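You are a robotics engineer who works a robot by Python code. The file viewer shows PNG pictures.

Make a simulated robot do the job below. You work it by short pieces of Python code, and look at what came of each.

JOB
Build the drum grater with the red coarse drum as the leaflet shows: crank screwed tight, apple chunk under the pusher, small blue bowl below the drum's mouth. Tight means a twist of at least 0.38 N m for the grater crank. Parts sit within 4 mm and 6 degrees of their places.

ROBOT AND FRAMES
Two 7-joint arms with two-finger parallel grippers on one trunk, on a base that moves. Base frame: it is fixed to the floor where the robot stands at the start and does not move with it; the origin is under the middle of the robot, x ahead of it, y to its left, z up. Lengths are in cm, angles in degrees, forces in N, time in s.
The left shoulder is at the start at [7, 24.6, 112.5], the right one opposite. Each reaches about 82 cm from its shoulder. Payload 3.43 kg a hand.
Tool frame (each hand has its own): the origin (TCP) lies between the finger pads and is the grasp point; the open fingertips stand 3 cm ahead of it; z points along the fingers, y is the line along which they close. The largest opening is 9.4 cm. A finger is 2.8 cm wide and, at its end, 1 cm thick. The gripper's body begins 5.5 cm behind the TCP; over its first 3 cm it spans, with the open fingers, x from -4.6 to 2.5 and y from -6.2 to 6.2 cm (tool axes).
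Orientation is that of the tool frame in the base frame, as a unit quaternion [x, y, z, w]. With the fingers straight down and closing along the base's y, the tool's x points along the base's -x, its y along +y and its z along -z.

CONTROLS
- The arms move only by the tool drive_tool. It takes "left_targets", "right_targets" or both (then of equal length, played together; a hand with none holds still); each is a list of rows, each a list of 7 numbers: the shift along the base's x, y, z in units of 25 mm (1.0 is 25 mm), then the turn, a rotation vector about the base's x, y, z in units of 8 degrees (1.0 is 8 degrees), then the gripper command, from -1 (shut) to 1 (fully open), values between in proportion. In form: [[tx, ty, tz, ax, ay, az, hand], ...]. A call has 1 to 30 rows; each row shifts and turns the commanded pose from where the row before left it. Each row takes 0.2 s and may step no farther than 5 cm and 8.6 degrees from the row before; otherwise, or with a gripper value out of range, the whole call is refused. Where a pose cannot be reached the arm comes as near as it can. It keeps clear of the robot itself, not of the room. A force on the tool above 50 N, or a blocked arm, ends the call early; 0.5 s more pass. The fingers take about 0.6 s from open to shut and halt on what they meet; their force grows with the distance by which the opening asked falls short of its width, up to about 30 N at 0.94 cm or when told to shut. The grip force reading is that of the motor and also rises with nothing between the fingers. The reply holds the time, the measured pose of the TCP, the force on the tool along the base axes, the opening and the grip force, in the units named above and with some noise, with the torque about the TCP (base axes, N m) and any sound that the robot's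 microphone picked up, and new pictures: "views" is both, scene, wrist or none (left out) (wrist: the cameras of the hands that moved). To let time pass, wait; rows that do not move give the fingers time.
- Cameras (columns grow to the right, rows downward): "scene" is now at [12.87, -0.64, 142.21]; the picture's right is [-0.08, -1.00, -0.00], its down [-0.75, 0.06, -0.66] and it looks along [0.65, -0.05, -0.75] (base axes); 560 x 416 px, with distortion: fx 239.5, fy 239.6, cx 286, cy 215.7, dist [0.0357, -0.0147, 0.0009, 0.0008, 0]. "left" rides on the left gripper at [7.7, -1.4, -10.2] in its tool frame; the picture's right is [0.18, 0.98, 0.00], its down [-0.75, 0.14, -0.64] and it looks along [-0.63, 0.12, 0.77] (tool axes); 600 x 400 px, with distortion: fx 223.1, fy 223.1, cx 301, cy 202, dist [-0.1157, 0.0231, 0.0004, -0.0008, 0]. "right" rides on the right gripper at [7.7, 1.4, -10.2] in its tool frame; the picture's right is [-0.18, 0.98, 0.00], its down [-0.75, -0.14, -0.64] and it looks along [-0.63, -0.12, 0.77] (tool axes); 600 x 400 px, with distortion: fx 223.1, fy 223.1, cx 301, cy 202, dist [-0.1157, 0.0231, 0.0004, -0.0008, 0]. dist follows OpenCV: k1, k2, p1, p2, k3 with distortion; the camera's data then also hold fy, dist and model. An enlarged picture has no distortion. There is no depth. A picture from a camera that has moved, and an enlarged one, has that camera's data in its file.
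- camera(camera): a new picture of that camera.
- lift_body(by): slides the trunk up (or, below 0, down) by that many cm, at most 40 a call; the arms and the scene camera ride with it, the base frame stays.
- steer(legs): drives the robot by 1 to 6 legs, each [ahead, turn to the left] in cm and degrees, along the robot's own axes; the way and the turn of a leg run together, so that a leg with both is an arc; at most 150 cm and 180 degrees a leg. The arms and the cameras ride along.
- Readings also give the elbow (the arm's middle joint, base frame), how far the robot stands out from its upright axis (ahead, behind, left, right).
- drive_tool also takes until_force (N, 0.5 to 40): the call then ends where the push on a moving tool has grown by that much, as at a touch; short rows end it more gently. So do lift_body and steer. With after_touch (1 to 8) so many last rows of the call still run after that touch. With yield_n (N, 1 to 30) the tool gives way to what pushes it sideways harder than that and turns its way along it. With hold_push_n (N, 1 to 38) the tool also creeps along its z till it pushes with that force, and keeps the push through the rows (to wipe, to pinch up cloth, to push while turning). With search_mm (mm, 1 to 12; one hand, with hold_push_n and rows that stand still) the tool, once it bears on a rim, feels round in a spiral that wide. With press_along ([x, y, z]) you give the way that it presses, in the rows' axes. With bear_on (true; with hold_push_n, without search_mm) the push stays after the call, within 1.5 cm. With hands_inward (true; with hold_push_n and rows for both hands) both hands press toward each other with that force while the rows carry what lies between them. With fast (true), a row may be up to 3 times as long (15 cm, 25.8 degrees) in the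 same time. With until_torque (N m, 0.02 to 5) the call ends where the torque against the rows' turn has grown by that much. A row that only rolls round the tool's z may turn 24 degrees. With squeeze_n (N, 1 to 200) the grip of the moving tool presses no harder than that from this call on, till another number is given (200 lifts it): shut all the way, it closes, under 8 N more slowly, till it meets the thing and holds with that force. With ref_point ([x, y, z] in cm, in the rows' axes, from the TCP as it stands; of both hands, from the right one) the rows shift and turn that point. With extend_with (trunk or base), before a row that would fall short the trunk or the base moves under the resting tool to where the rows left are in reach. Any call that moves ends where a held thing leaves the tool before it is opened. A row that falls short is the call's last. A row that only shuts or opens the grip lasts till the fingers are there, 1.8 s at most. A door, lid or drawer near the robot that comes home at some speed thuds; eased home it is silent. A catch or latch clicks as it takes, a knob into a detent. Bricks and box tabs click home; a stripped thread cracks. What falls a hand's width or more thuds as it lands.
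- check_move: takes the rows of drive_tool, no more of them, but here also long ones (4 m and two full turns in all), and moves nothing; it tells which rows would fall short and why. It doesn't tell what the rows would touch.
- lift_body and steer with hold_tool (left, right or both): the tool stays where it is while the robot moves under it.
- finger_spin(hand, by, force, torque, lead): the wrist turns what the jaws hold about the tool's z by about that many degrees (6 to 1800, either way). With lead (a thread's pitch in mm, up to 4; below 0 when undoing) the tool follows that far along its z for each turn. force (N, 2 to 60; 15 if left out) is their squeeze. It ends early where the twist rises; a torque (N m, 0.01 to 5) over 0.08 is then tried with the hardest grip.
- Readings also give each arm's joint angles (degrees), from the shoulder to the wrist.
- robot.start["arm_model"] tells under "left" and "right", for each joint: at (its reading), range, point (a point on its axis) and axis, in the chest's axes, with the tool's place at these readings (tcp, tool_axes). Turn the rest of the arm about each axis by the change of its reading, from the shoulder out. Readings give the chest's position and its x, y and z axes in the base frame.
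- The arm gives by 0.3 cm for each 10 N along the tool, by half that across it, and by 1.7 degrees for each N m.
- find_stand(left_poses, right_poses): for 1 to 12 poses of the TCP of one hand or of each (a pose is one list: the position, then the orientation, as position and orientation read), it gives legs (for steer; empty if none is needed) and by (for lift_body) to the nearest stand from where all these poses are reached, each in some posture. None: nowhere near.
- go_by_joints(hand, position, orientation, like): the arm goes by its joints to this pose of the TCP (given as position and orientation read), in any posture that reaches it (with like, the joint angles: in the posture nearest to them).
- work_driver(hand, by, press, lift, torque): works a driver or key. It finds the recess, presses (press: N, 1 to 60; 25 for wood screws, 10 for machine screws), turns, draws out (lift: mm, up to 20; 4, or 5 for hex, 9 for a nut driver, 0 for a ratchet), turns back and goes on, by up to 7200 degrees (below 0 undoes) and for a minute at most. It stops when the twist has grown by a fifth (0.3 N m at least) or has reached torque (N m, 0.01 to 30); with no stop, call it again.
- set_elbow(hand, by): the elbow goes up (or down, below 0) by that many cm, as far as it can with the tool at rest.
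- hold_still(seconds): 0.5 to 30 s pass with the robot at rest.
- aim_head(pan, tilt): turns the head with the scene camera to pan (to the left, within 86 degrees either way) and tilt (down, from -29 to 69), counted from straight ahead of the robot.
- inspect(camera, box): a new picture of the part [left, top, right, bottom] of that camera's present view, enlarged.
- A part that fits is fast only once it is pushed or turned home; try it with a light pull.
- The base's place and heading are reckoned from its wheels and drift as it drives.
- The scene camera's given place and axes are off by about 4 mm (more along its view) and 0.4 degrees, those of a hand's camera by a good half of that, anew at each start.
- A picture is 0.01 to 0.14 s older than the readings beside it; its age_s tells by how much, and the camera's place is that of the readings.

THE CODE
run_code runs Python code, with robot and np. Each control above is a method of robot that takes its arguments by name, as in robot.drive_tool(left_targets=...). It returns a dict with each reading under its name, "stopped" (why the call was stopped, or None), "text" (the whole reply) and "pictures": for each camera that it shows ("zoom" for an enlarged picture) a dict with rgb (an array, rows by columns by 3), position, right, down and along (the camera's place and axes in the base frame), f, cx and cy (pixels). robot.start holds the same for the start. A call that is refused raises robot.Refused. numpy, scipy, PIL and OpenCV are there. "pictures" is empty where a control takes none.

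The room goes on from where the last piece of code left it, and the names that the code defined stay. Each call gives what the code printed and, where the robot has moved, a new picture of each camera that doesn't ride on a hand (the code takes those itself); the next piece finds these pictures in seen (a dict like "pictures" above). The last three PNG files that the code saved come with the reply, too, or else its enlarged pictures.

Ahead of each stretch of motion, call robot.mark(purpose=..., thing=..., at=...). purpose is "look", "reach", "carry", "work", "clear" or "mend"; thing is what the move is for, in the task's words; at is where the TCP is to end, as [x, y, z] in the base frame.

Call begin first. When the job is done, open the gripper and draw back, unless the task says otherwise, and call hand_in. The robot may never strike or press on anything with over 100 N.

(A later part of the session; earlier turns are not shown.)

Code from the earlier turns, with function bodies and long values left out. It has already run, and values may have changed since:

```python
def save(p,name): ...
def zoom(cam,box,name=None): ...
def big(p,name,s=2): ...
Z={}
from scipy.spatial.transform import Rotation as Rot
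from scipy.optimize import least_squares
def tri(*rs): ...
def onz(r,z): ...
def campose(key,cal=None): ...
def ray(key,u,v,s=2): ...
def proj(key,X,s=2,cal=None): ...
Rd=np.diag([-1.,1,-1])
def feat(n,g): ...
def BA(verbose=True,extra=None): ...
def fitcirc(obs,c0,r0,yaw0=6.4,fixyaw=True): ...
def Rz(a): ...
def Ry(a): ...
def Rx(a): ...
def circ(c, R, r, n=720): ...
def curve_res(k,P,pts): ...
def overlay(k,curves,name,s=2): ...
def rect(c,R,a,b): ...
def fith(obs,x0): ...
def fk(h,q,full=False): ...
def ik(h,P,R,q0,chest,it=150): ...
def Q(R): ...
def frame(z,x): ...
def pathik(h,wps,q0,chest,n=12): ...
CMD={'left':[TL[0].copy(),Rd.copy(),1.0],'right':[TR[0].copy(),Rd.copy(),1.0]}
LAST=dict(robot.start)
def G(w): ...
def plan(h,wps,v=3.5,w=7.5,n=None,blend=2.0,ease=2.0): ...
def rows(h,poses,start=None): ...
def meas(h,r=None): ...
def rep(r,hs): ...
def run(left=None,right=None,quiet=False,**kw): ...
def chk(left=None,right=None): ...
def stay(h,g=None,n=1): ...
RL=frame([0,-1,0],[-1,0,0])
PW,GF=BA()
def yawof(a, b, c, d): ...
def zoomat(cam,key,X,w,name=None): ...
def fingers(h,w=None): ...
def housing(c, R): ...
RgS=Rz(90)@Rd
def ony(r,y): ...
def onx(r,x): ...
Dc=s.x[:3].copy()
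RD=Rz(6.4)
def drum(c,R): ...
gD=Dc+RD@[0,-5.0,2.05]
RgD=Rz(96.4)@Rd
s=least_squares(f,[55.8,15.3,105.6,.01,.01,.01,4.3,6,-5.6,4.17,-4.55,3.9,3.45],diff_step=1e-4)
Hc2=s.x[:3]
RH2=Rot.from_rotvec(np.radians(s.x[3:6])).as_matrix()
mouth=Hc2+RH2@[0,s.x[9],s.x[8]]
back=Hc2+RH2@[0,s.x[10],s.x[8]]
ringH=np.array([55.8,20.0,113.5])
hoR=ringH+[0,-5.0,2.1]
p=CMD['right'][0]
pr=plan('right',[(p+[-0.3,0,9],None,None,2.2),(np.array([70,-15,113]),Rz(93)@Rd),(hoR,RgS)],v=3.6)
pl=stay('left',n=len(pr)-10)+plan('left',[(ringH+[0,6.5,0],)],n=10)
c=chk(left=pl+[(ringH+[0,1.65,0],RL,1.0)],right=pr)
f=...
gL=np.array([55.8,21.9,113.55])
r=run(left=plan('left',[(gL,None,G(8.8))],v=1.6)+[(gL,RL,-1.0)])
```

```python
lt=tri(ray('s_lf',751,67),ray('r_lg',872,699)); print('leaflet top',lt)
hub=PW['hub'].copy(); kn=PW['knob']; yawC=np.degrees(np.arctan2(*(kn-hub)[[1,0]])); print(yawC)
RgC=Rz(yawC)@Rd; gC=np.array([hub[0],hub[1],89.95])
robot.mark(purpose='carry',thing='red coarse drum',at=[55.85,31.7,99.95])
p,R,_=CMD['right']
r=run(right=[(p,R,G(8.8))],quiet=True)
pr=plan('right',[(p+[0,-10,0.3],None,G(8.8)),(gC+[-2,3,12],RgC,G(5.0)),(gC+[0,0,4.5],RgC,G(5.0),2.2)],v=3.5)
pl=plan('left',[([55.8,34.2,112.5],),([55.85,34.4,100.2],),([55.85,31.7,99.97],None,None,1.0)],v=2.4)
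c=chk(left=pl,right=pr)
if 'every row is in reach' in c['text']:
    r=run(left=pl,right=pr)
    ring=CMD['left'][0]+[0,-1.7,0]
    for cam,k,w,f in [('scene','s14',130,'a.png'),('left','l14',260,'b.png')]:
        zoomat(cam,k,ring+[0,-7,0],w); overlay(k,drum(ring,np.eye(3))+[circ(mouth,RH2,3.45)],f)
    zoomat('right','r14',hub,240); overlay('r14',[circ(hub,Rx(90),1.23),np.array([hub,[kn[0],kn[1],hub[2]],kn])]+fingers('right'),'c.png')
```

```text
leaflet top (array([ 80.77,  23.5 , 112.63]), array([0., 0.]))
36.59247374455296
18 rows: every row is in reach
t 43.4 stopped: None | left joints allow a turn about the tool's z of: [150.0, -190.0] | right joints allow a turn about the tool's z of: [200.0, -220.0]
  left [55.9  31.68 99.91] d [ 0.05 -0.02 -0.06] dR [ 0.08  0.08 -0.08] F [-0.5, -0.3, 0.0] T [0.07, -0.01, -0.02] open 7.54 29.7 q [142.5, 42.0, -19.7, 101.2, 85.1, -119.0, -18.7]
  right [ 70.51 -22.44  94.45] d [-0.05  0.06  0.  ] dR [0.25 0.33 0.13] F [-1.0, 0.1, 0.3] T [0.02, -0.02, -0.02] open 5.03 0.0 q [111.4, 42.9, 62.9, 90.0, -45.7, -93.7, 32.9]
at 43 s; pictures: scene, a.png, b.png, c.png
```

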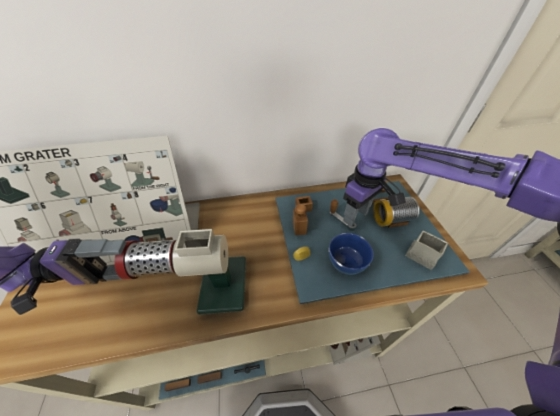

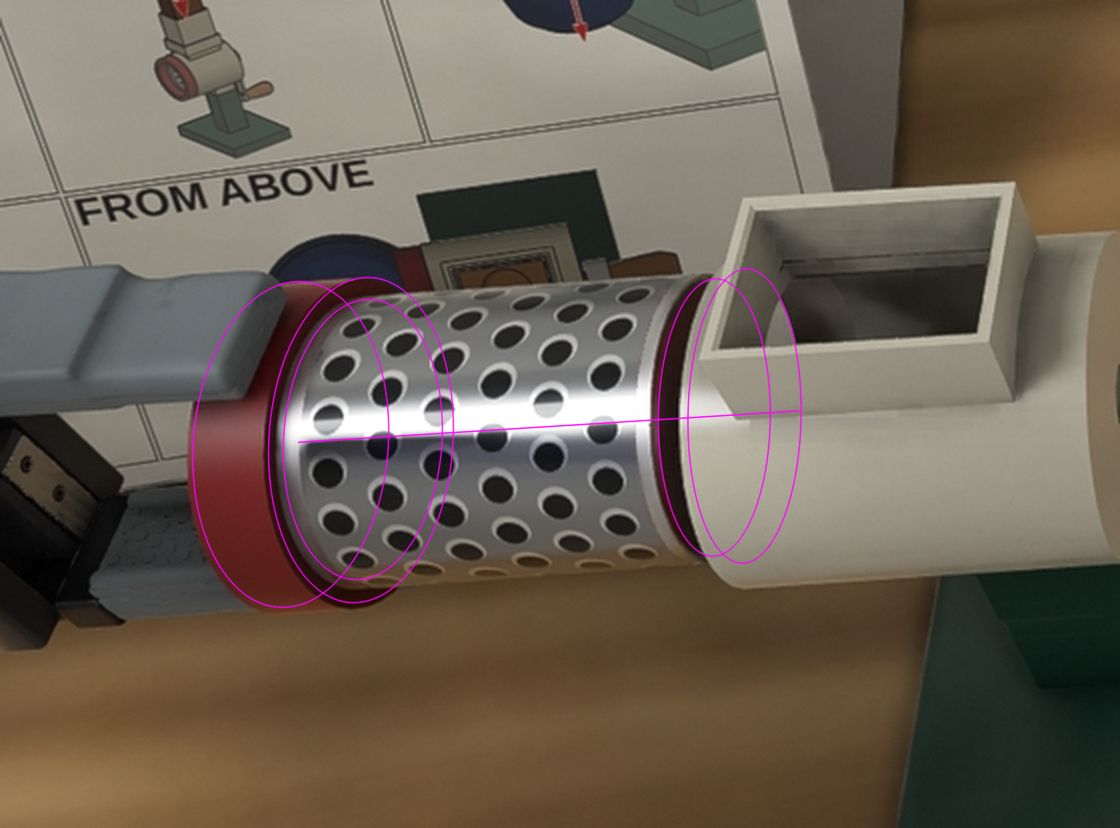

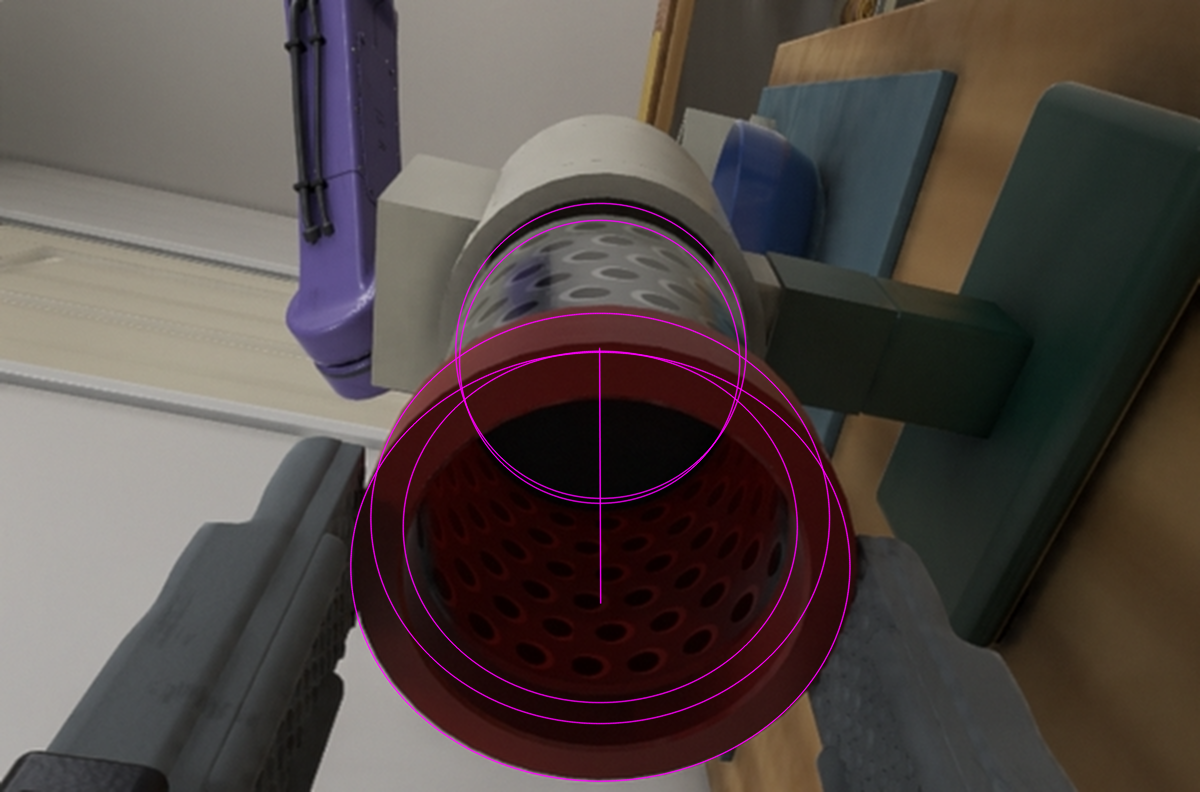

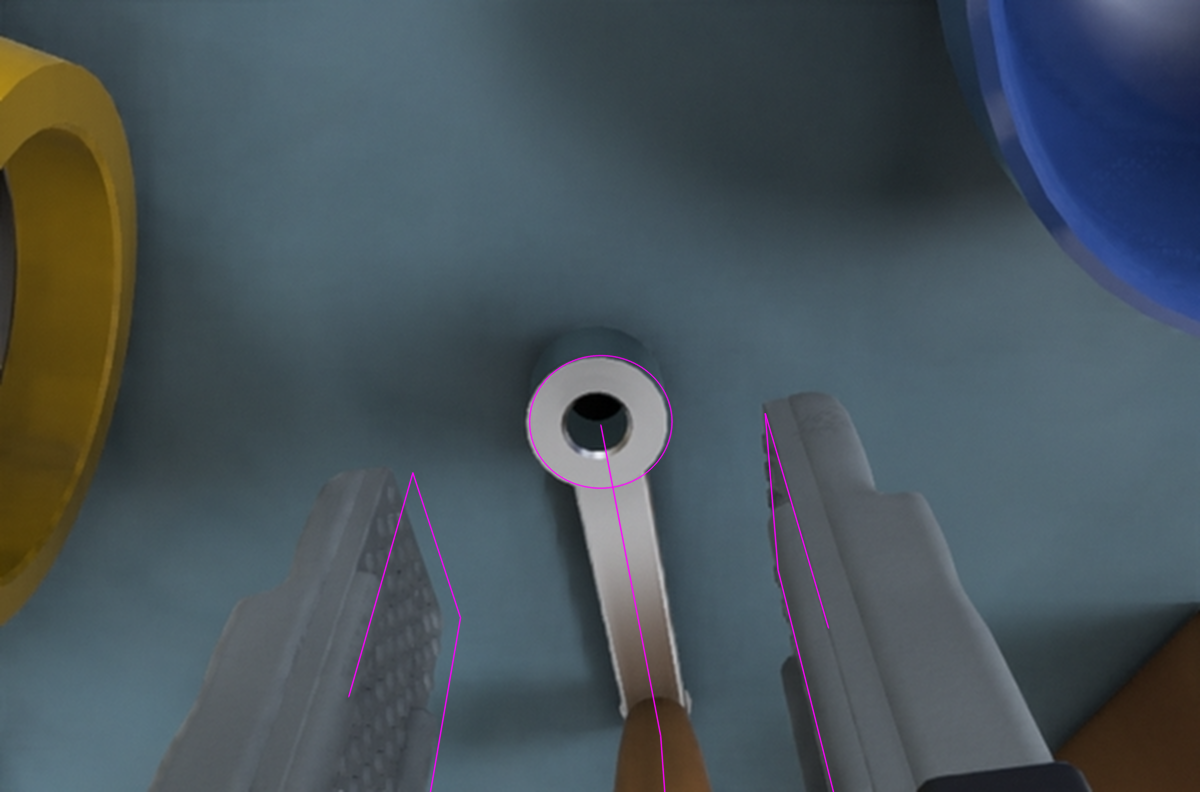

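```python
robot.mark(purpose='carry',thing='red coarse drum (into the housing)',at=[55.83,22.9,99.95])
r=run(left=plan('left',[([55.85,30.2,99.97],None,None,0.3),([55.83,24.2,99.95],None,None,0.5),([55.83,22.6,99.95],None,None,0.25)]),until_force=4)
zoomat('scene','s15',mouth+[0,-4,0],110,'a.png'); zoomat('left','l15',mouth+[0,0,-2],330,'b.png')
```

```text
t 49.2 stopped: stopped in row 26 (left hand): the force on the tool changed by as much as was asked; the commanded pose now lies on the row's line, as far along as the tool got | left joints allow a turn about the tool's z of: [140.0, -200.0] | stopped in row 26 (left hand): the force on the tool changed by as much as was asked; the commanded pose now lies on the row's line, as far along as the tool got
  left [55.92 22.71 99.92] d [0. 0. 0.] dR [0. 0. 0.] F [0.4, 0.4, 1.9] T [-0.01, 0.03, -0.01] open 7.54 29.6 q [141.0, 33.2, -13.4, 112.5, 88.6, -107.1, -30.7]
at 49 s; pictures: scene, a.png, b.png
```

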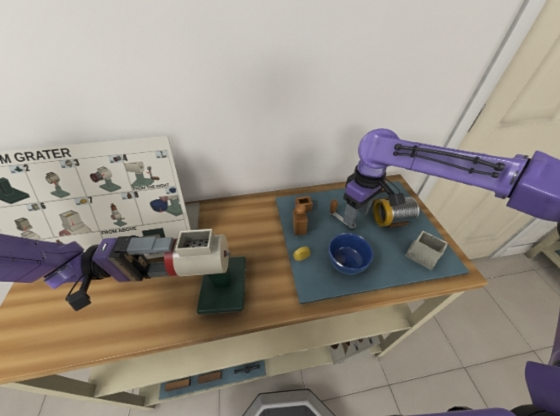

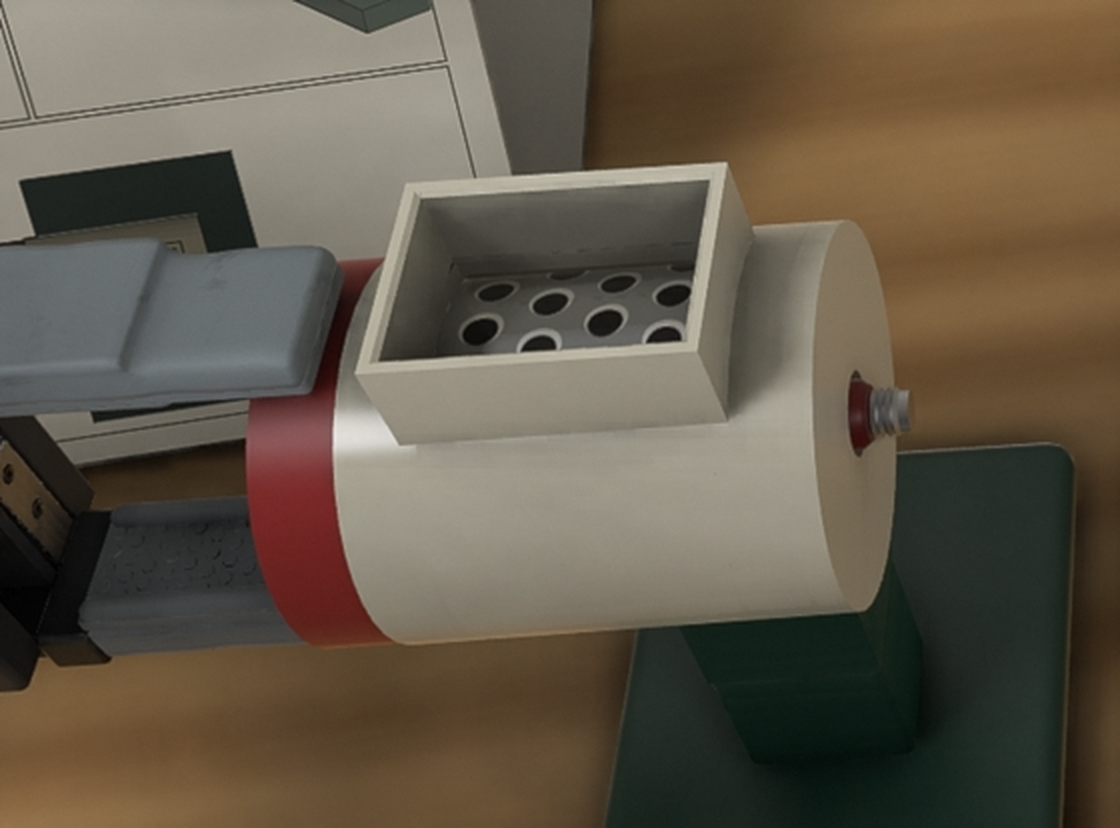

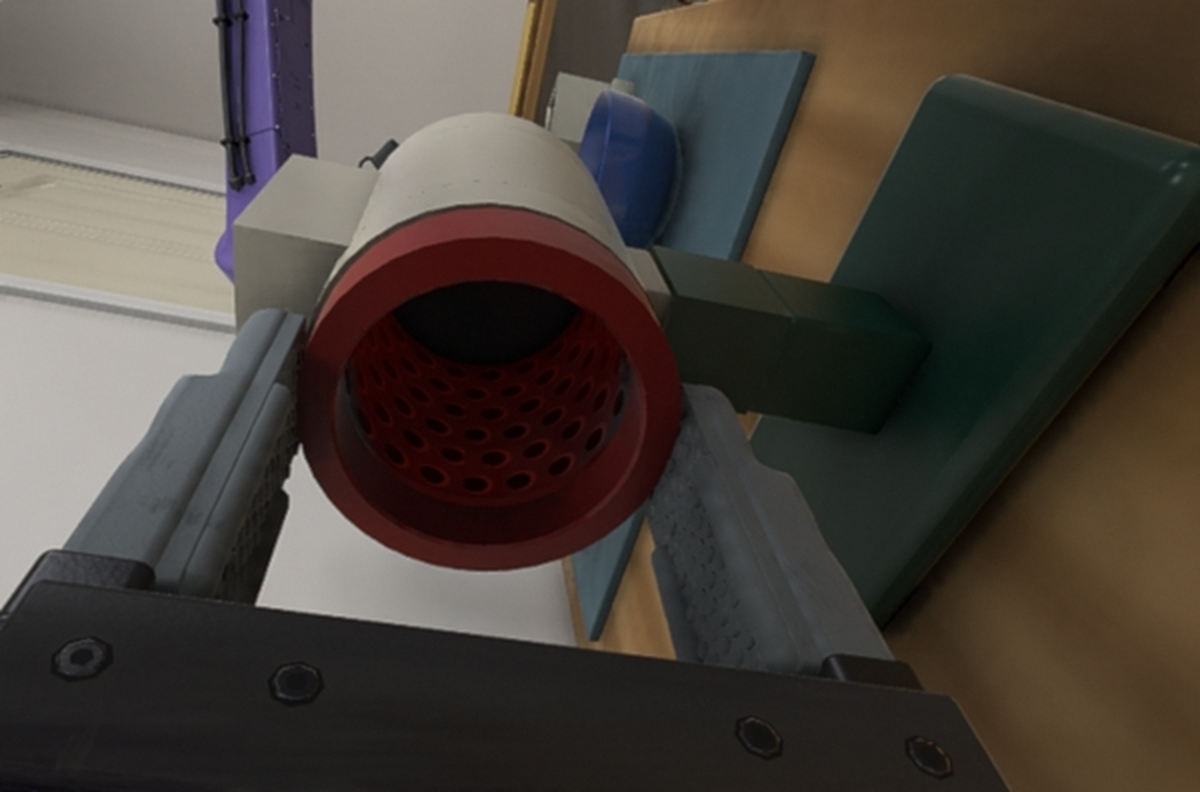

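```python
def mount(c):
    s=1 if c=='r' else -1
    R=np.stack([[-s*0.1836,0.983,0],[-0.7531,-s*0.1407,-0.6428],[-0.6319,-s*0.118,0.766]],1); u,_,vt=np.linalg.svd(R)
    return np.array([7.72,s*1.43,-10.19]),u@vt
def toolof(key):
    p=Z[key]; Rc=np.stack([p['right'],p['down'],p['along']],1); t,Rm=mount(key[0]); R=Rc@Rm.T; return np.array(p['position'])-R@t,R
def fingersat(p,R,w): return [np.array([p+R@[x,s*w/2,z] for x,z in [(1.3,-2),(1.3,2.95),(-1.3,2.95),(-1.3,-2)]]) for s in (1,-1)]
zoomat('right','r16',hub,240); p,R=toolof('r16'); print(p,CMD['right'][0],np.degrees(Rot.from_matrix(R@CMD['right'][1].T).as_rotvec()),toolof('r14')[0])
overlay('r16',[circ(hub,Rx(90),1.23),circ(hub-[0,0,1.5],Rx(90),1.23)]+fingersat(p,R,5.03+.25),'a.png')
ch=np.array(LAST['chest position']); qr=LAST['right_joint angles']
Z['s16']=zoom('scene',[310,100,470,240]); wc=fk('right',qr,True)[2][5]+ch
def sph(k,c,r):
    d=c-Z[k]['position']; F=frame(d,[0,1,0]); return circ(c,F[:,[0,2,1]],r)
overlay('s16',[sph('s16',wc,5),sph('s16',wc,7),[wc]],'b.png')
Z['s16b']=zoom('scene',[20,210,180,330]); pL,RLc=CMD['left'][:2]
overlay('s16b',[circ(pL+[0,y,0],np.eye(3),rr) for y,rr in [(10.2,7.85),(12,11)]]+[[campose('l15')[0]]],'c.png')
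RR0=frame([0,1,0],[-1,0,0])
for a in (0,-90,-130):
    pathik('right',[('grip',gC,RgC),('up',gC+[0,0,10],RgC),('mid',[58,-2,102],RR0@Rz(a/2)),('screw',[55.85,6.5,99.9],RR0@Rz(a))],qr,ch)
```

```text
[ 70.52 -22.69  94.64] [ 70.56 -22.5   94.45] [0.18 0.28 0.15] [ 70.55 -22.68  94.62]
grip err 0.00/0.00 [107.  42.  62.  90. -52. -88.  32.] elbow [ 45. -42. 118.] wr [ 71. -23. 109.]
up err 0.01/0.01 [ 117.   42.   64.   89.  -39. -100.   35.] elbow [ 44. -42. 122.] wr [ 71. -23. 119.]
mid err 0.01/0.01 [ 72.  59.  92. 118.   7. -36.  -5.] elbow [ 39. -48. 107.] wr [ 58. -21. 102.]
screw err 0.01/0.01 [ 68.  46.  91. 117.   3. -21. -13.] elbow [ 43. -43. 104.] wr [ 56. -13. 100.]
grip err 0.00/0.00 [107.  42.  62.  90. -52. -88.  32.] elbow [ 45. -42. 118.] wr [ 71. -23. 109.]
up err 0.01/0.01 [ 117.   42.   64.   89.  -39. -100.   35.] elbow [ 44. -42. 122.] wr [ 71. -23. 119.]
mid err 0.01/0.01 [ 63.  59. 101. 118.  -2. -37. -43.] elbow [ 38. -48. 105.] wr [ 58. -21. 102.]
screw err 0.00/0.00 [ 55.  44. 105. 117. -25. -24. -79.] elbow [ 41. -43. 100.] wr [ 56. -13. 100.]
grip err 0.00/0.00 [107.  42.  62.  90. -52. -88.  32.] elbow [ 45. -42. 118.] wr [ 71. -23. 109.]
up err 0.01/0.01 [ 117.   42.   64.   89.  -39. -100.   35.] elbow [ 44. -42. 122.] wr [ 71. -23. 119.]
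mid err 0.00/0.01 [ 60.  58. 105. 118.  -5. -37. -60.] elbow [ 38. -48. 104.] wr [ 58. -21. 102.]
screw err 0.00/0.00 [  49.   43.  111.  117.  -35.  -27. -109.] elbow [ 41. -42.  98.] wr [ 56. -13. 100.]
at 49 s; pictures: a.png, b.png, c.png
```

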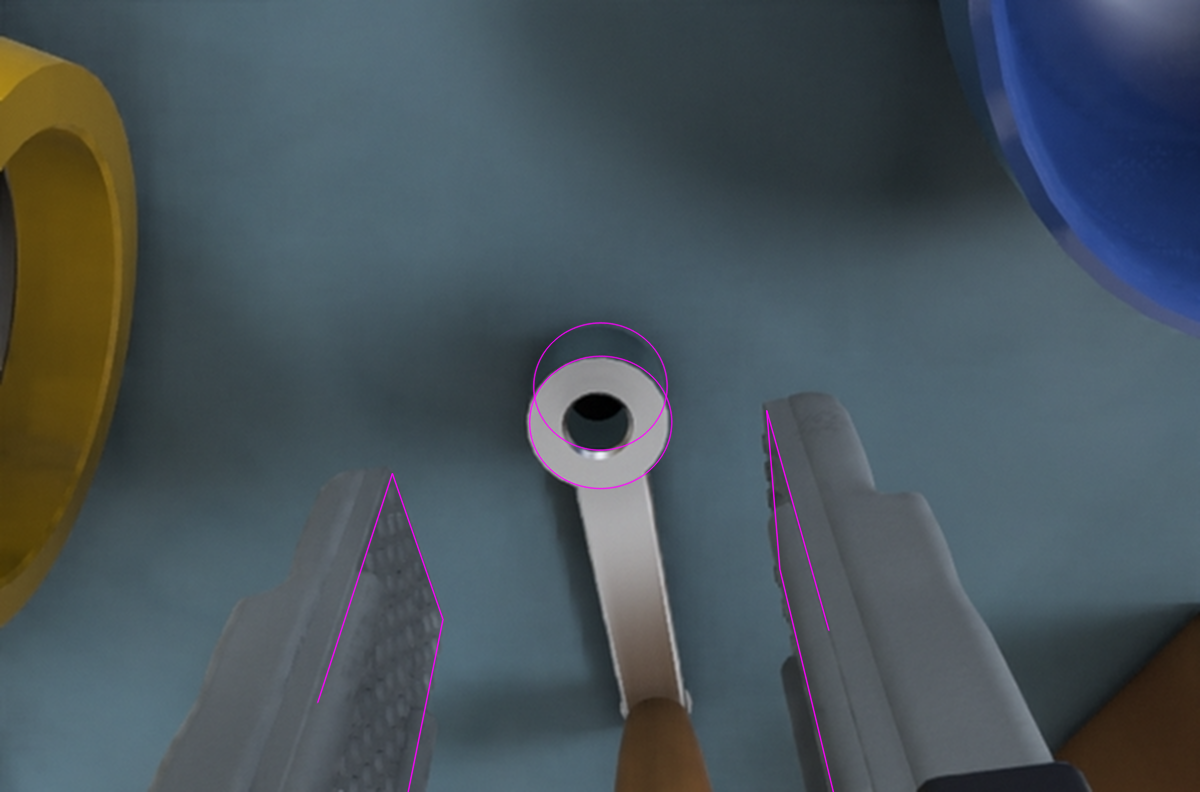

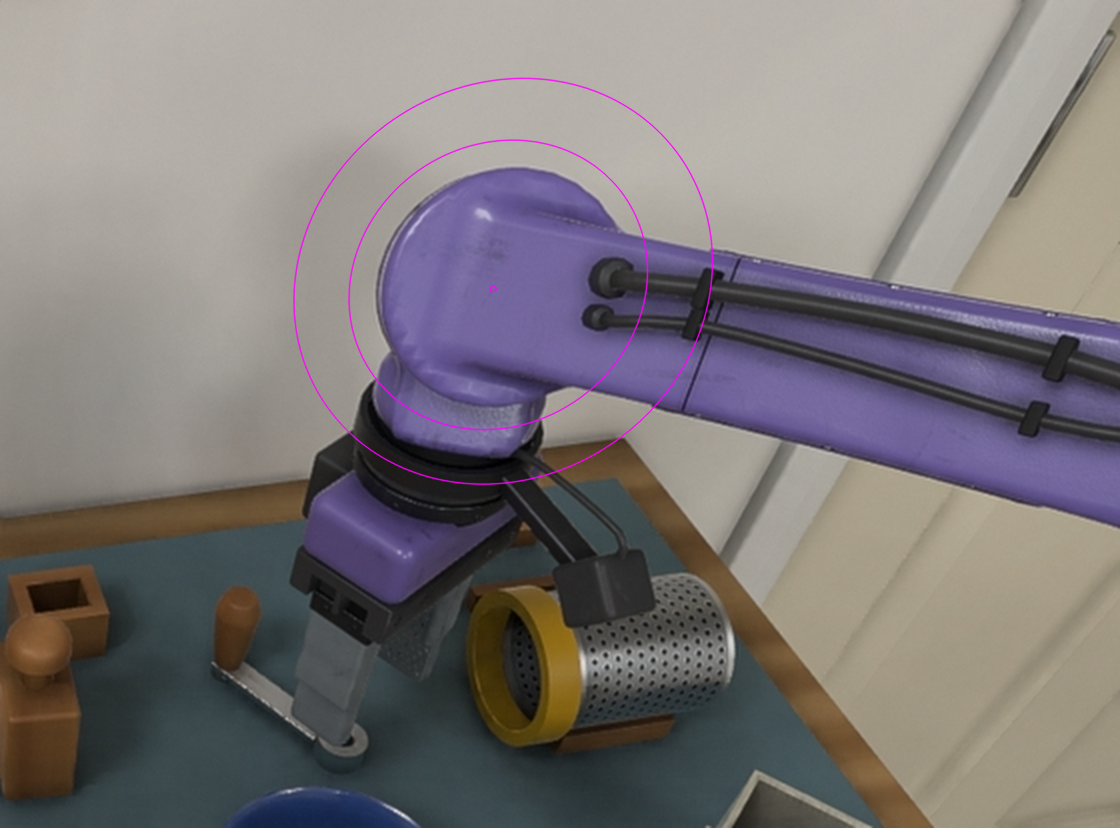

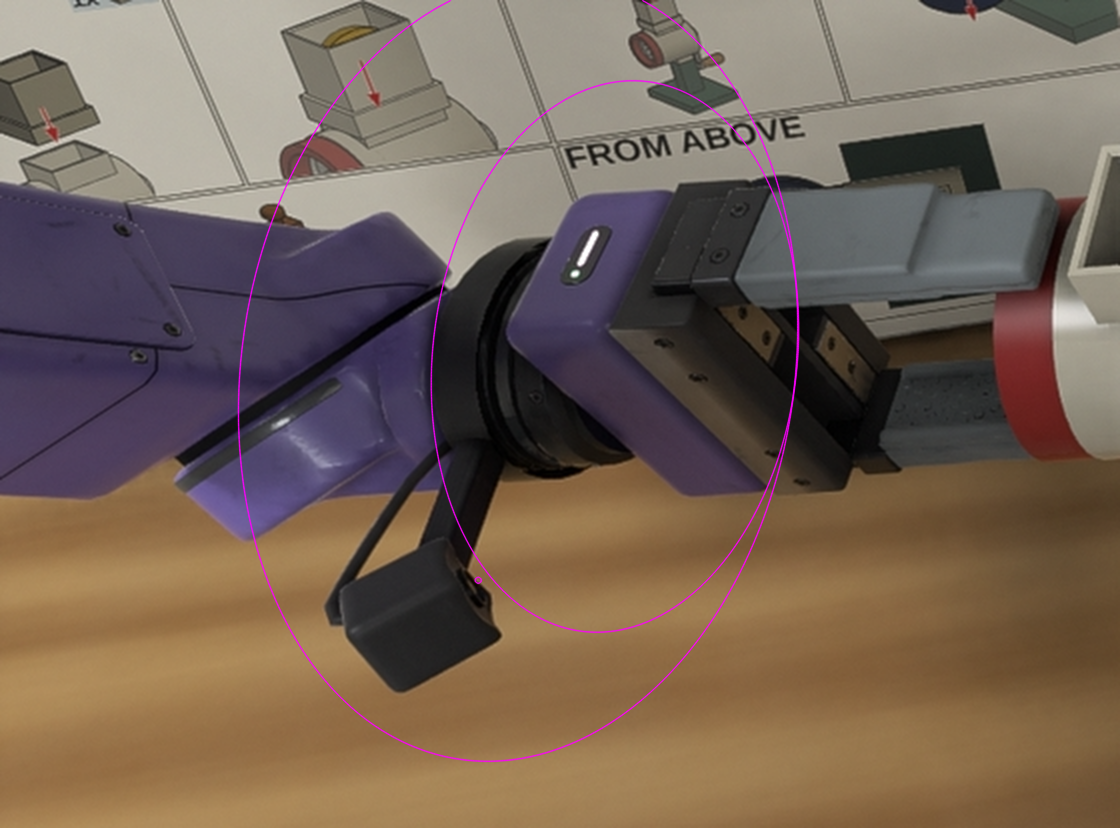

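```python
for k,c in [('r3',(79.71,-8.71,105.44)),('r9',gD+[0,0,6.5]),('r12',hoR),('l12',ringH+[0,6.5,0]),('l14',(55.85,31.7,99.97)),('l15',CMD['left'][0])]: print(k,toolof(k)[0]-c)
p,R=toolof('r16'); h=onz(ray('r16',598,425),88.3); print('hub in tool',R.T@(h-p),h-p)
gC=CMD['right'][0]+[h[0]-p[0],h[1]-p[1],-4.55]
robot.mark(purpose='reach',thing='grater crank',at=gC.tolist())
r=run(right=plan('right',[(gC,None,G(4.0))],v=1.2),until_force=5)
zoomat('right','r17',hub,200); p,R=toolof('r17')
overlay('r17',[circ(p+R@[0,0,z],R@Rx(90),1.23) for z in (1.75,3.2)]+fingersat(p,R,LAST['right_opening']+.25),'a.png')
zoomat('scene','s17',hub,60,'b.png')
print('apple',tri(ray('s_bowl',290,335),ray('l_apple',570,470)))
```

```text
r3 [-0.04 -0.15 -0.09]
r9 [-0.07 -0.01  0.1 ]
r12 [-0.12 -0.12  0.04]
l12 [ 0.11 -0.08 -0.1 ]
l14 [ 0.13 -0.06  0.  ]
l15 [0.07 0.14 0.03]
hub in tool [-0.11  0.06  6.34] [ 0.02  0.13 -6.34]
t 51.7 stopped: None | right joints allow a turn about the tool's z of: [210.0, -210.0]
  right [ 70.65 -22.45  90.14] d [ 0.07 -0.08  0.24] dR [0.15 0.29 0.24] F [-0.1, 0.6, 0.4] T [0.02, 0.04, 0.01] open 4.05 0.1 q [107.3, 41.8, 60.9, 89.4, -50.6, -87.2, 30.9]
apple (array([62.66, -7.03, 88.61]), array([0.12, 0.12]))
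at 52 s; pictures: scene, a.png, b.png
```

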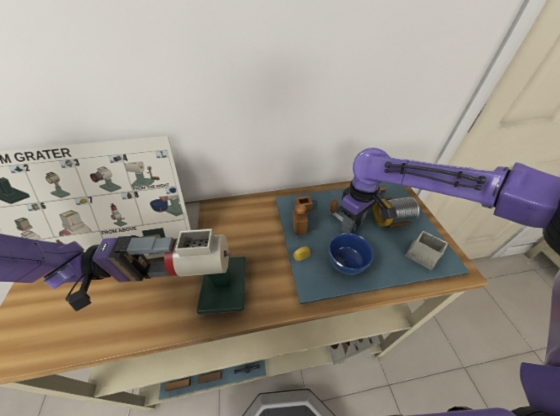

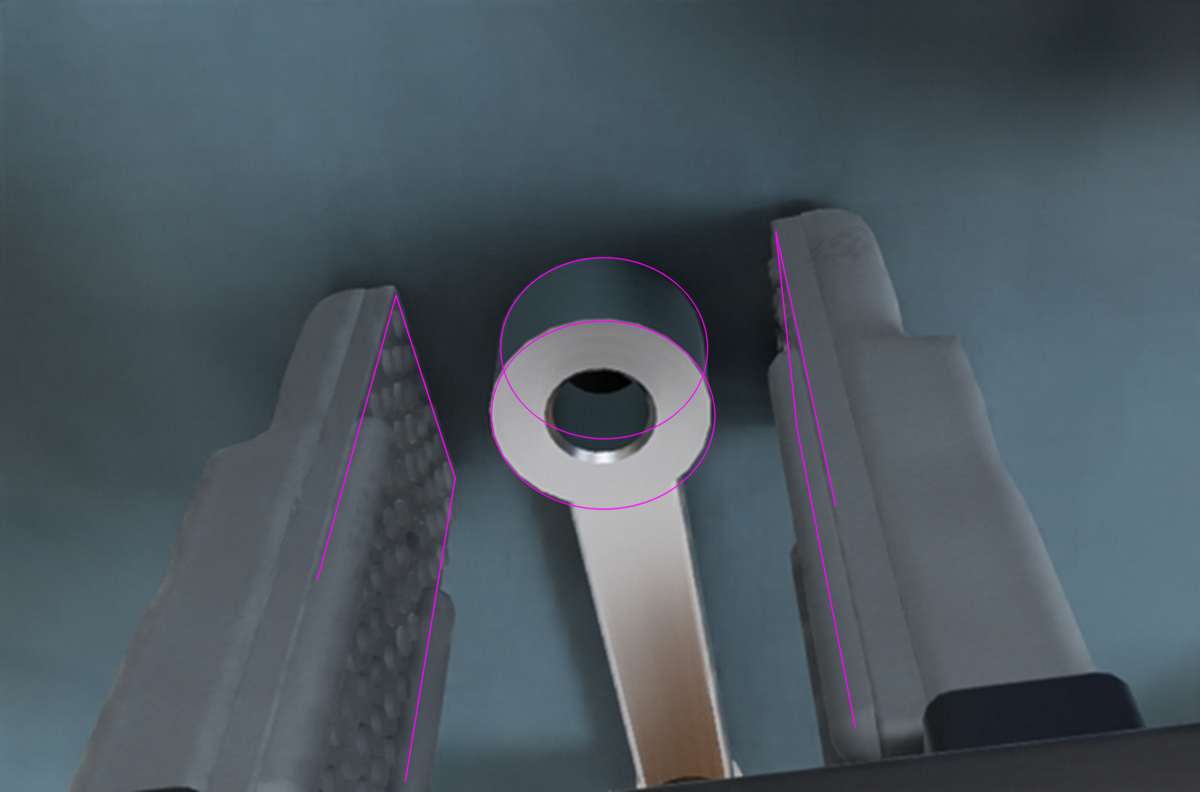

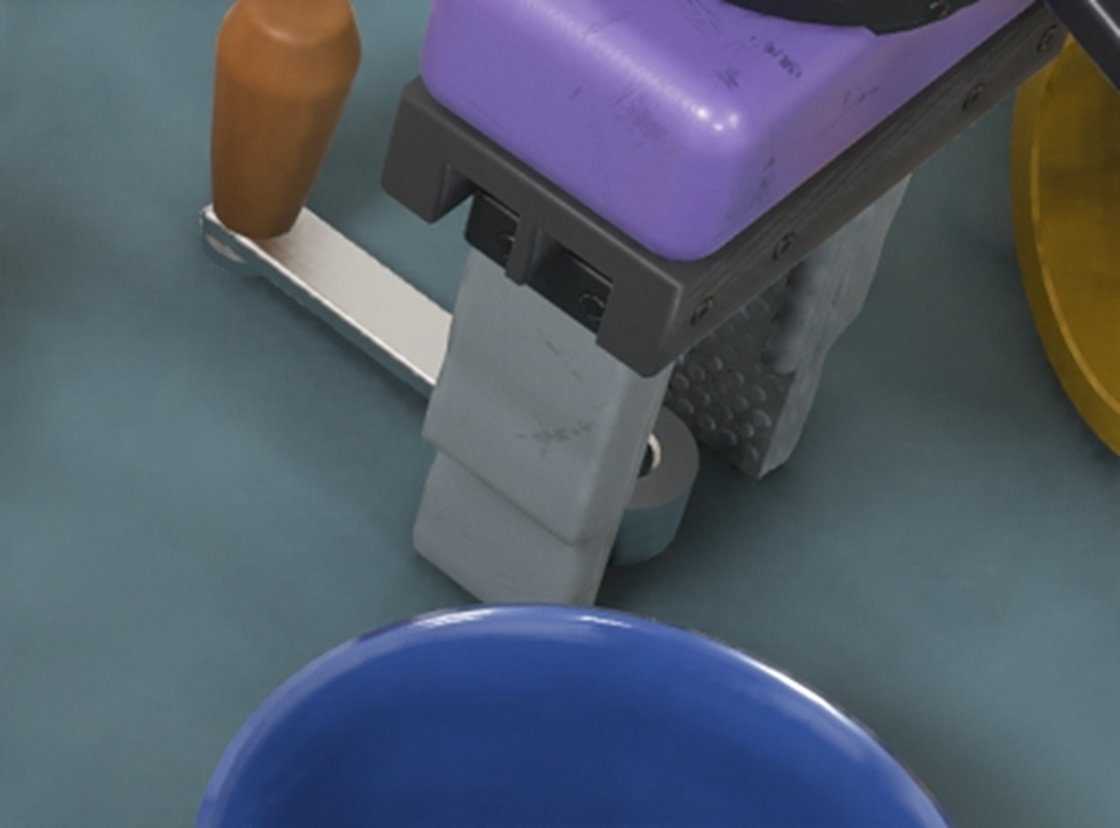

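```python
p,R=toolof('r17')
def f(x):
    P=circ(x[:3],Rx(90),x[3])
    return curve_res('r17',P,[(490,410),(602,319),(711,410),(530,485),(690,465),(530,340),(680,347)])+curve_res('s17',P,[(670,410),(699,452),(675,495),(630,509)])
s=least_squares(f,np.r_[hub,1.2],diff_step=1e-4); print(s.x,s.fun,R.T@(s.x[:3]-p))
t=tri(ray('r17',394,287),ray('s17',762,478)); print(t,R.T@(t[0]-p))
r=run(right=stay('right',-1.0))
zoomat('right','r18',hub,200); p,R=toolof('r18')
overlay('r18',[circ(p+R@[0,0,z],R@Rx(90),1.2) for z in (1.75,3.2)]+fingersat(p,R,LAST['right_opening']+.25),'a.png')
for a in (-90,-130):
    pr=plan('right',[(gC+[0,0,6],None,None,2),([66,-15,103],Rx(30)@Rz(20)@Rd@Rz(a*.3)),([56.5,0,101],RR0@Rz(a*.9)),([55.85,4.5,99.9],RR0@Rz(a),None,2)],w=8.2)
    c=chk(right=pr)
    q=np.array(LAST['right_joint angles'])
    for P,R_,g in pr[::2]:
        q,e=ik('right',P,R_,q,ch); pts=fk('right',q,True)[2]+ch
        print(P.round(1),'knob',(P+R_@[-8,0,3.2]).round(1),'cam',(P+R_@[10,1.8,-11]).round(1),'wr',pts[5].round(1),'el',pts[3].round(0),q.round(0))
```

```text
[ 70.59 -22.46  88.25   1.21] [-0.   -1.03 -0.79 -0.34  1.36 -0.88 -1.68 -0.07 -0.18  4.41  1.06] [ 0.03 -0.02  1.75]
(array([ 70.67, -24.98,  87.18]), array([0., 0.])) [ 1.46 -2.1   2.81]
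t 52.2 stopped: None | left_mean force: [0.04, 0.0, 0.62] | right_mean force: [-0.33, 0.04, 0.25] | right joints allow a turn about the tool's z of: [210.0, -210.0]
  right [ 70.65 -22.45  90.13] d [ 0.07 -0.08  0.23] dR [0.15 0.29 0.24] F [-0.4, 0.1, 1.1] T [-0.02, 0.01, 0.01] open 2.3 30.2 q [107.3, 41.8, 60.9, 89.4, -50.7, -87.2, 30.8]
20 rows: every row is in reach
[ 70.6 -22.4  90.4] knob [ 77.  -17.6  87.2] cam [ 61.5 -26.9 101.4] wr [ 70.6 -22.4 109.4] el [ 45. -42. 118.] [108.  42.  61.  90. -51. -87.  32.]
[ 70.5 -22.3  93.8] knob [ 77.  -17.5  90.6] cam [ 61.4 -26.8 104.8] wr [ 70.5 -22.3 112.8] el [ 44. -42. 120.] [112.  42.  62.  90. -47. -92.  33.]
[ 69.5 -20.6  97.5] knob [ 75.7 -15.2  95. ] cam [ 60.5 -26.7 107.8] wr [ 69.3 -22.8 116.4] el [ 43. -43. 120.] [114.  46.  65.  93. -42. -92.  31.]
[ 67.2 -17.  100.9] knob [ 73.  -10.6 100.1] cam [ 58.7 -26.3 108.9] wr [ 67.1 -24.1 118.5] el [ 41. -46. 119.] [112.  52.  72.  99. -36. -85.  23.]
[ 65.  -13.4 102.5] knob [ 70.1  -6.6 103.7] cam [ 56.9 -25.  107.2] wr [ 64.4 -24.7 117.8] el [ 40. -47. 117.] [108.  57.  78. 106. -35. -74.  12.]
[ 62.7  -9.8 102.3] knob [ 67.1  -3.3 105.7] cam [ 55.2 -22.7 103.1] wr [ 61.4 -24.5 114.4] el [ 38. -49. 115.] [100.  62.  82. 114. -36. -57.  -3.]
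[ 60.5  -6.3 101.8] knob [ 63.9  -0.5 107.2] cam [ 54.1 -19.5  98.6] wr [ 59.  -23.5 109.9] el [ 38. -49. 112.] [ 88.  64.  88. 119. -33. -42. -25.]
[ 58.3  -2.8 101.4] knob [ 60.5   1.7 108.4] cam [ 53.4 -15.1  94.4] wr [ 57.4 -21.4 105. ] el [ 38. -49. 107.] [ 71.  61.  98. 121. -22. -33. -53.]
[ 56.5   0.8 100.8] knob [ 57.5   4.  108.7] cam [ 53.4 -10.2  91.1] wr [ 56.5 -18.2 100.8] el [ 38. -47. 102.] [ 54.  54. 108. 120. -15. -32. -74.]
[ 55.9   4.  100. ] knob [ 56.    7.2 108. ] cam [54. -7. 90.] wr [ 55.9 -15.  100. ] el [ 40. -45. 101.] [ 54.  49. 106. 119. -21. -27. -80.]
22 rows: every row is in reach
[ 70.6 -22.4  90.4] knob [ 77.  -17.6  87.2] cam [ 61.5 -26.9 101.4] wr [ 70.6 -22.4 109.4] el [ 45. -42. 118.] [108.  42.  61.  90. -51. -87.  32.]
[ 70.5 -22.3  93.8] knob [ 77.  -17.5  90.6] cam [ 61.4 -26.8 104.8] wr [ 70.5 -22.3 112.9] el [ 44. -42. 120.] [112.  42.  62.  90. -47. -92.  33.]
[ 69.6 -20.7  97.4] knob [ 75.6 -15.1  94.9] cam [ 60.7 -27.1 107.6] wr [ 69.2 -22.8 116.3] el [ 43. -44. 120.] [114.  46.  65.  94. -43. -92.  29.]
[ 67.6 -17.6 100.5] knob [ 72.7 -10.7  99.6] cam [ 59.7 -27.5 108.4] wr [ 67.2 -23.9 118.4] el [ 41. -46. 119.] [112.  51.  72.  99. -38. -87.  17.]
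[ 65.7 -14.5 102.3] knob [ 69.6  -6.9 103.4] cam [ 59.  -26.9 107.4] wr [ 65.3 -24.6 118.4] el [ 40. -47. 118.] [108.  56.  78. 104. -35. -79.   4.]
[ 63.7 -11.4 102.5] knob [ 66.5  -3.9 105.7] cam [ 57.9 -25.2 103.9] wr [ 61.9 -24.5 116.2] el [ 39. -49. 115.] [102.  61.  83. 113. -40. -63. -10.]
[ 61.8  -8.4 102.1] knob [ 63.1  -1.5 107. ] cam [ 57.6 -22.6  99.9] wr [ 59.3 -24.1 112.6] el [ 37. -50. 113.] [ 93.  65.  87. 119. -42. -48. -29.]
[ 59.9  -5.4 101.7] knob [ 59.5   0.5 107.9] cam [ 57.9 -19.2  96.2] wr [ 57.5 -23.  108.6] el [ 37. -50. 110.] [ 81.  65.  94. 122. -37. -36. -55.]
[ 58.1  -2.5 101.3] knob [ 55.8   2.1 108.3] cam [ 58.6 -15.   93.2] wr [ 56.7 -21.2 104.4] el [ 37. -49. 106.] [ 63.  61. 105. 122. -27. -31. -84.]
[ 56.5   0.7 100.8] knob [ 52.6   3.9 107.8] cam [ 59.8 -10.3  91.2] wr [ 56.5 -18.3 100.8] el [ 38. -46. 101.] [  49.   53.  114.  120.  -21.  -34. -105.]
[ 55.9   4.  100. ] knob [ 50.9   7.2 106.3] cam [60.8 -7.  91.1] wr [ 55.9 -15.  100. ] el [ 39. -44.  99.] [  49.   47.  112.  119.  -29.  -29. -112.]
at 52 s; pictures: scene, a.png
```

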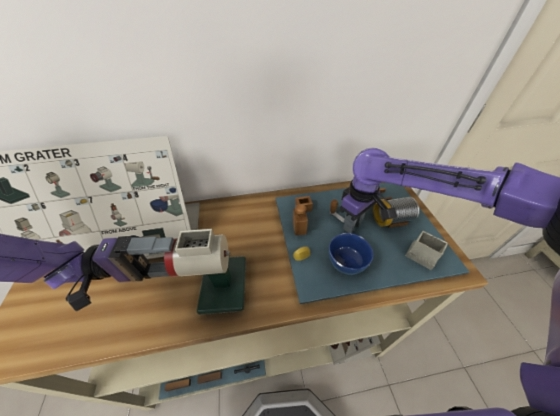

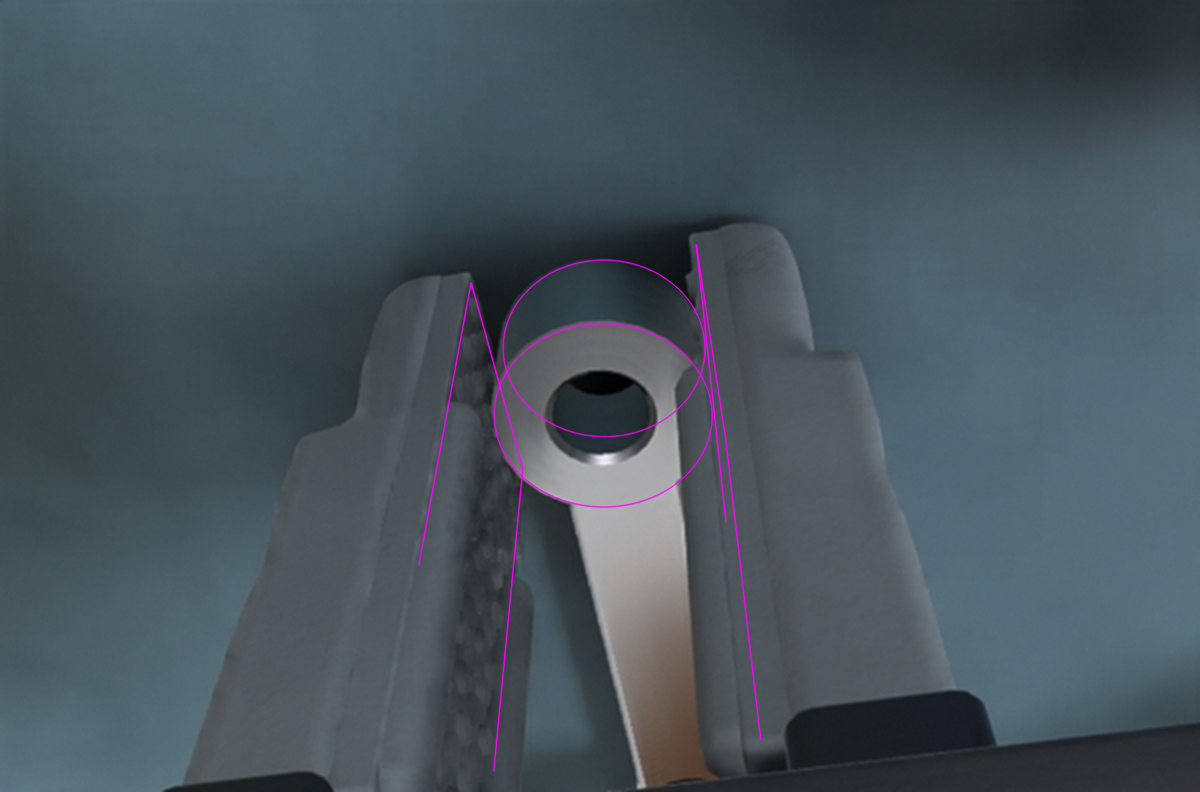

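```python
aR=-165
pr=plan('right',[(gC+[0,0,6],None,None,2),([66,-16,105],Rx(25)@Rz(22)@Rd@Rz(aR*.2)),([58,-2,108],Rx(65)@Rz(8)@Rd@Rz(aR*.6)),([55.85,4.5,105],RR0@Rz(aR))],w=8.2)
CMD['left'][1]=RL.copy(); CMD['left'][0]=np.array([55.83,22.78,99.95]); aL=-125
pl=plan('left',[(None,RL@Rz(aL))],n=len(pr))
c=chk(left=pl,right=pr)
q=np.array(LAST['right_joint angles'])
for P,R_,g in pr[1::2]:
    q,e=ik('right',P,R_,q,ch); pts=fk('right',q,True)[2]+ch
    print(P.round(1),'knob',(P+R_@[-8,0,3.2]).round(1),'cam',(P+R_@[10,1.8,-11]).round(1),'wr',pts[5].round(1),'el',pts[3].round(0),q.round(0))
if 'every row is in reach' in c['text']:
    robot.mark(purpose='carry',thing='grater crank',at=[55.85,5.8,99.9])
    r=run(left=pl,right=pr); print(r['right_elbow'],r['left_elbow'])
    zoomat('right','r19',CMD['right'][0]+[0,3,0],260); p,R=toolof('r19')
    overlay('r19',[circ(p+R@[0,0,z],R@Rx(90),1.2) for z in (1.75,3.2)],'a.png')
    zoomat('scene','s19',back+[0,0,2],150,'b.png')
```

```text
25 rows: every row is in reach
[ 70.6 -22.4  91.8] knob [ 77.  -17.6  88.6] cam [ 61.5 -26.9 102.8] wr [ 70.6 -22.4 110.9] el [ 45. -42. 119.] [109.  42.  61.  90. -49. -89.  32.]
[ 70.2 -21.8  95.9] knob [ 76.6 -17.   92.7] cam [ 61.1 -26.3 106.9] wr [ 70.2 -21.8 114.9] el [ 44. -42. 121.] [114.  42.  62.  91. -44. -94.  35.]
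[ 68.3 -19.2 100.4] knob [ 74.  -13.   98.5] cam [ 59.9 -27.3 109.7] wr [ 68.  -23.3 118.9] el [ 42. -45. 120.] [115.  48.  69.  96. -39. -92.  25.]
[ 66.1 -15.9 104.1] knob [ 70.7  -8.6 104. ] cam [ 58.9 -27.1 111. ] wr [ 66.1 -24.  121.3] el [ 41. -46. 120.] [113.  53.  75. 100. -32. -88.  14.]
[ 64.  -12.5 105.7] knob [ 67.2  -4.7 107.5] cam [ 57.9 -25.6 109.6] wr [ 62.9 -23.3 121.4] el [ 40. -47. 118.] [110.  57.  81. 108. -35. -77.   2.]
[ 62.   -9.1 106.5] knob [ 63.6  -1.3 109.8] cam [ 57.8 -23.4 107.3] wr [ 60.5 -22.4 119.9] el [ 39. -48. 117.] [105.  59.  86. 114. -38. -66. -12.]
[ 60.1  -5.6 107.2] knob [ 59.8   1.6 111.9] cam [ 58.2 -20.4 105.2] wr [ 58.9 -21.2 118.1] el [ 39. -48. 115.] [ 98.  60.  91. 118. -38. -55. -29.]
[ 58.4  -2.6 107.6] knob [ 56.2   3.6 113.2] cam [ 59.5 -16.9 103.2] wr [ 58.4 -19.8 115.8] el [ 40. -48. 113.] [ 89.  58.  97. 120. -35. -48. -49.]
[ 57.5  -0.5 107.3] knob [ 53.5   5.  112.7] cam [ 60.6 -14.1 102. ] wr [ 56.7 -18.4 113.5] el [ 40. -48. 111.] [ 82.  57. 100. 123. -41. -38. -65.]
[ 56.9   1.2 106.5] knob [ 51.4   5.9 111.2] cam [ 62.2 -11.7 100.9] wr [ 55.9 -17.3 110.7] el [ 40. -47. 108.] [ 73.  56. 105. 125. -44. -31. -85.]
[ 56.4   2.9 105.8] knob [ 49.6   6.7 109.3] cam [ 63.7  -9.1 100.5] wr [ 55.6 -16.  107.8] el [ 40. -46. 104.] [  61.   52.  112.  124.  -45.  -29. -107.]
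[ 55.9   4.3 105.1] knob [ 48.3   7.6 107.4] cam [ 64.9  -6.8 100.6] wr [ 55.8 -14.7 105.3] el [ 40. -44.  99.] [  50.   46.  119.  122.  -43.  -31. -125.]
t 57.7 stopped: None | left joints allow a turn about the tool's z of: [270.0, -70.0] | right joints allow a turn about the tool's z of: [360.0, -60.0]
  left [55.94 22.69 99.96] d [ 0.11 -0.09  0.01] dR [ 0.04 -0.16 -0.43] F [-1.0, 0.3, 0.1] T [0.03, 0.04, -0.04] open 7.54 29.8 q [140.9, 32.8, -13.4, 112.3, 88.9, -107.6, 94.3]
  right [ 55.93   4.39 105.02] d [ 0.08 -0.11  0.02] dR [-0.43 -0.3  -0.19] F [0.0, 0.0, -0.5] T [0.01, -0.01, 0.0] open 2.3 30.0 q [49.0, 45.5, 120.2, 121.7, -43.7, -31.5, -127.4]
[40.16, -43.51, 99.15] [39.84, 40.97, 129.24]
at 58 s; pictures: scene, a.png, b.png
```

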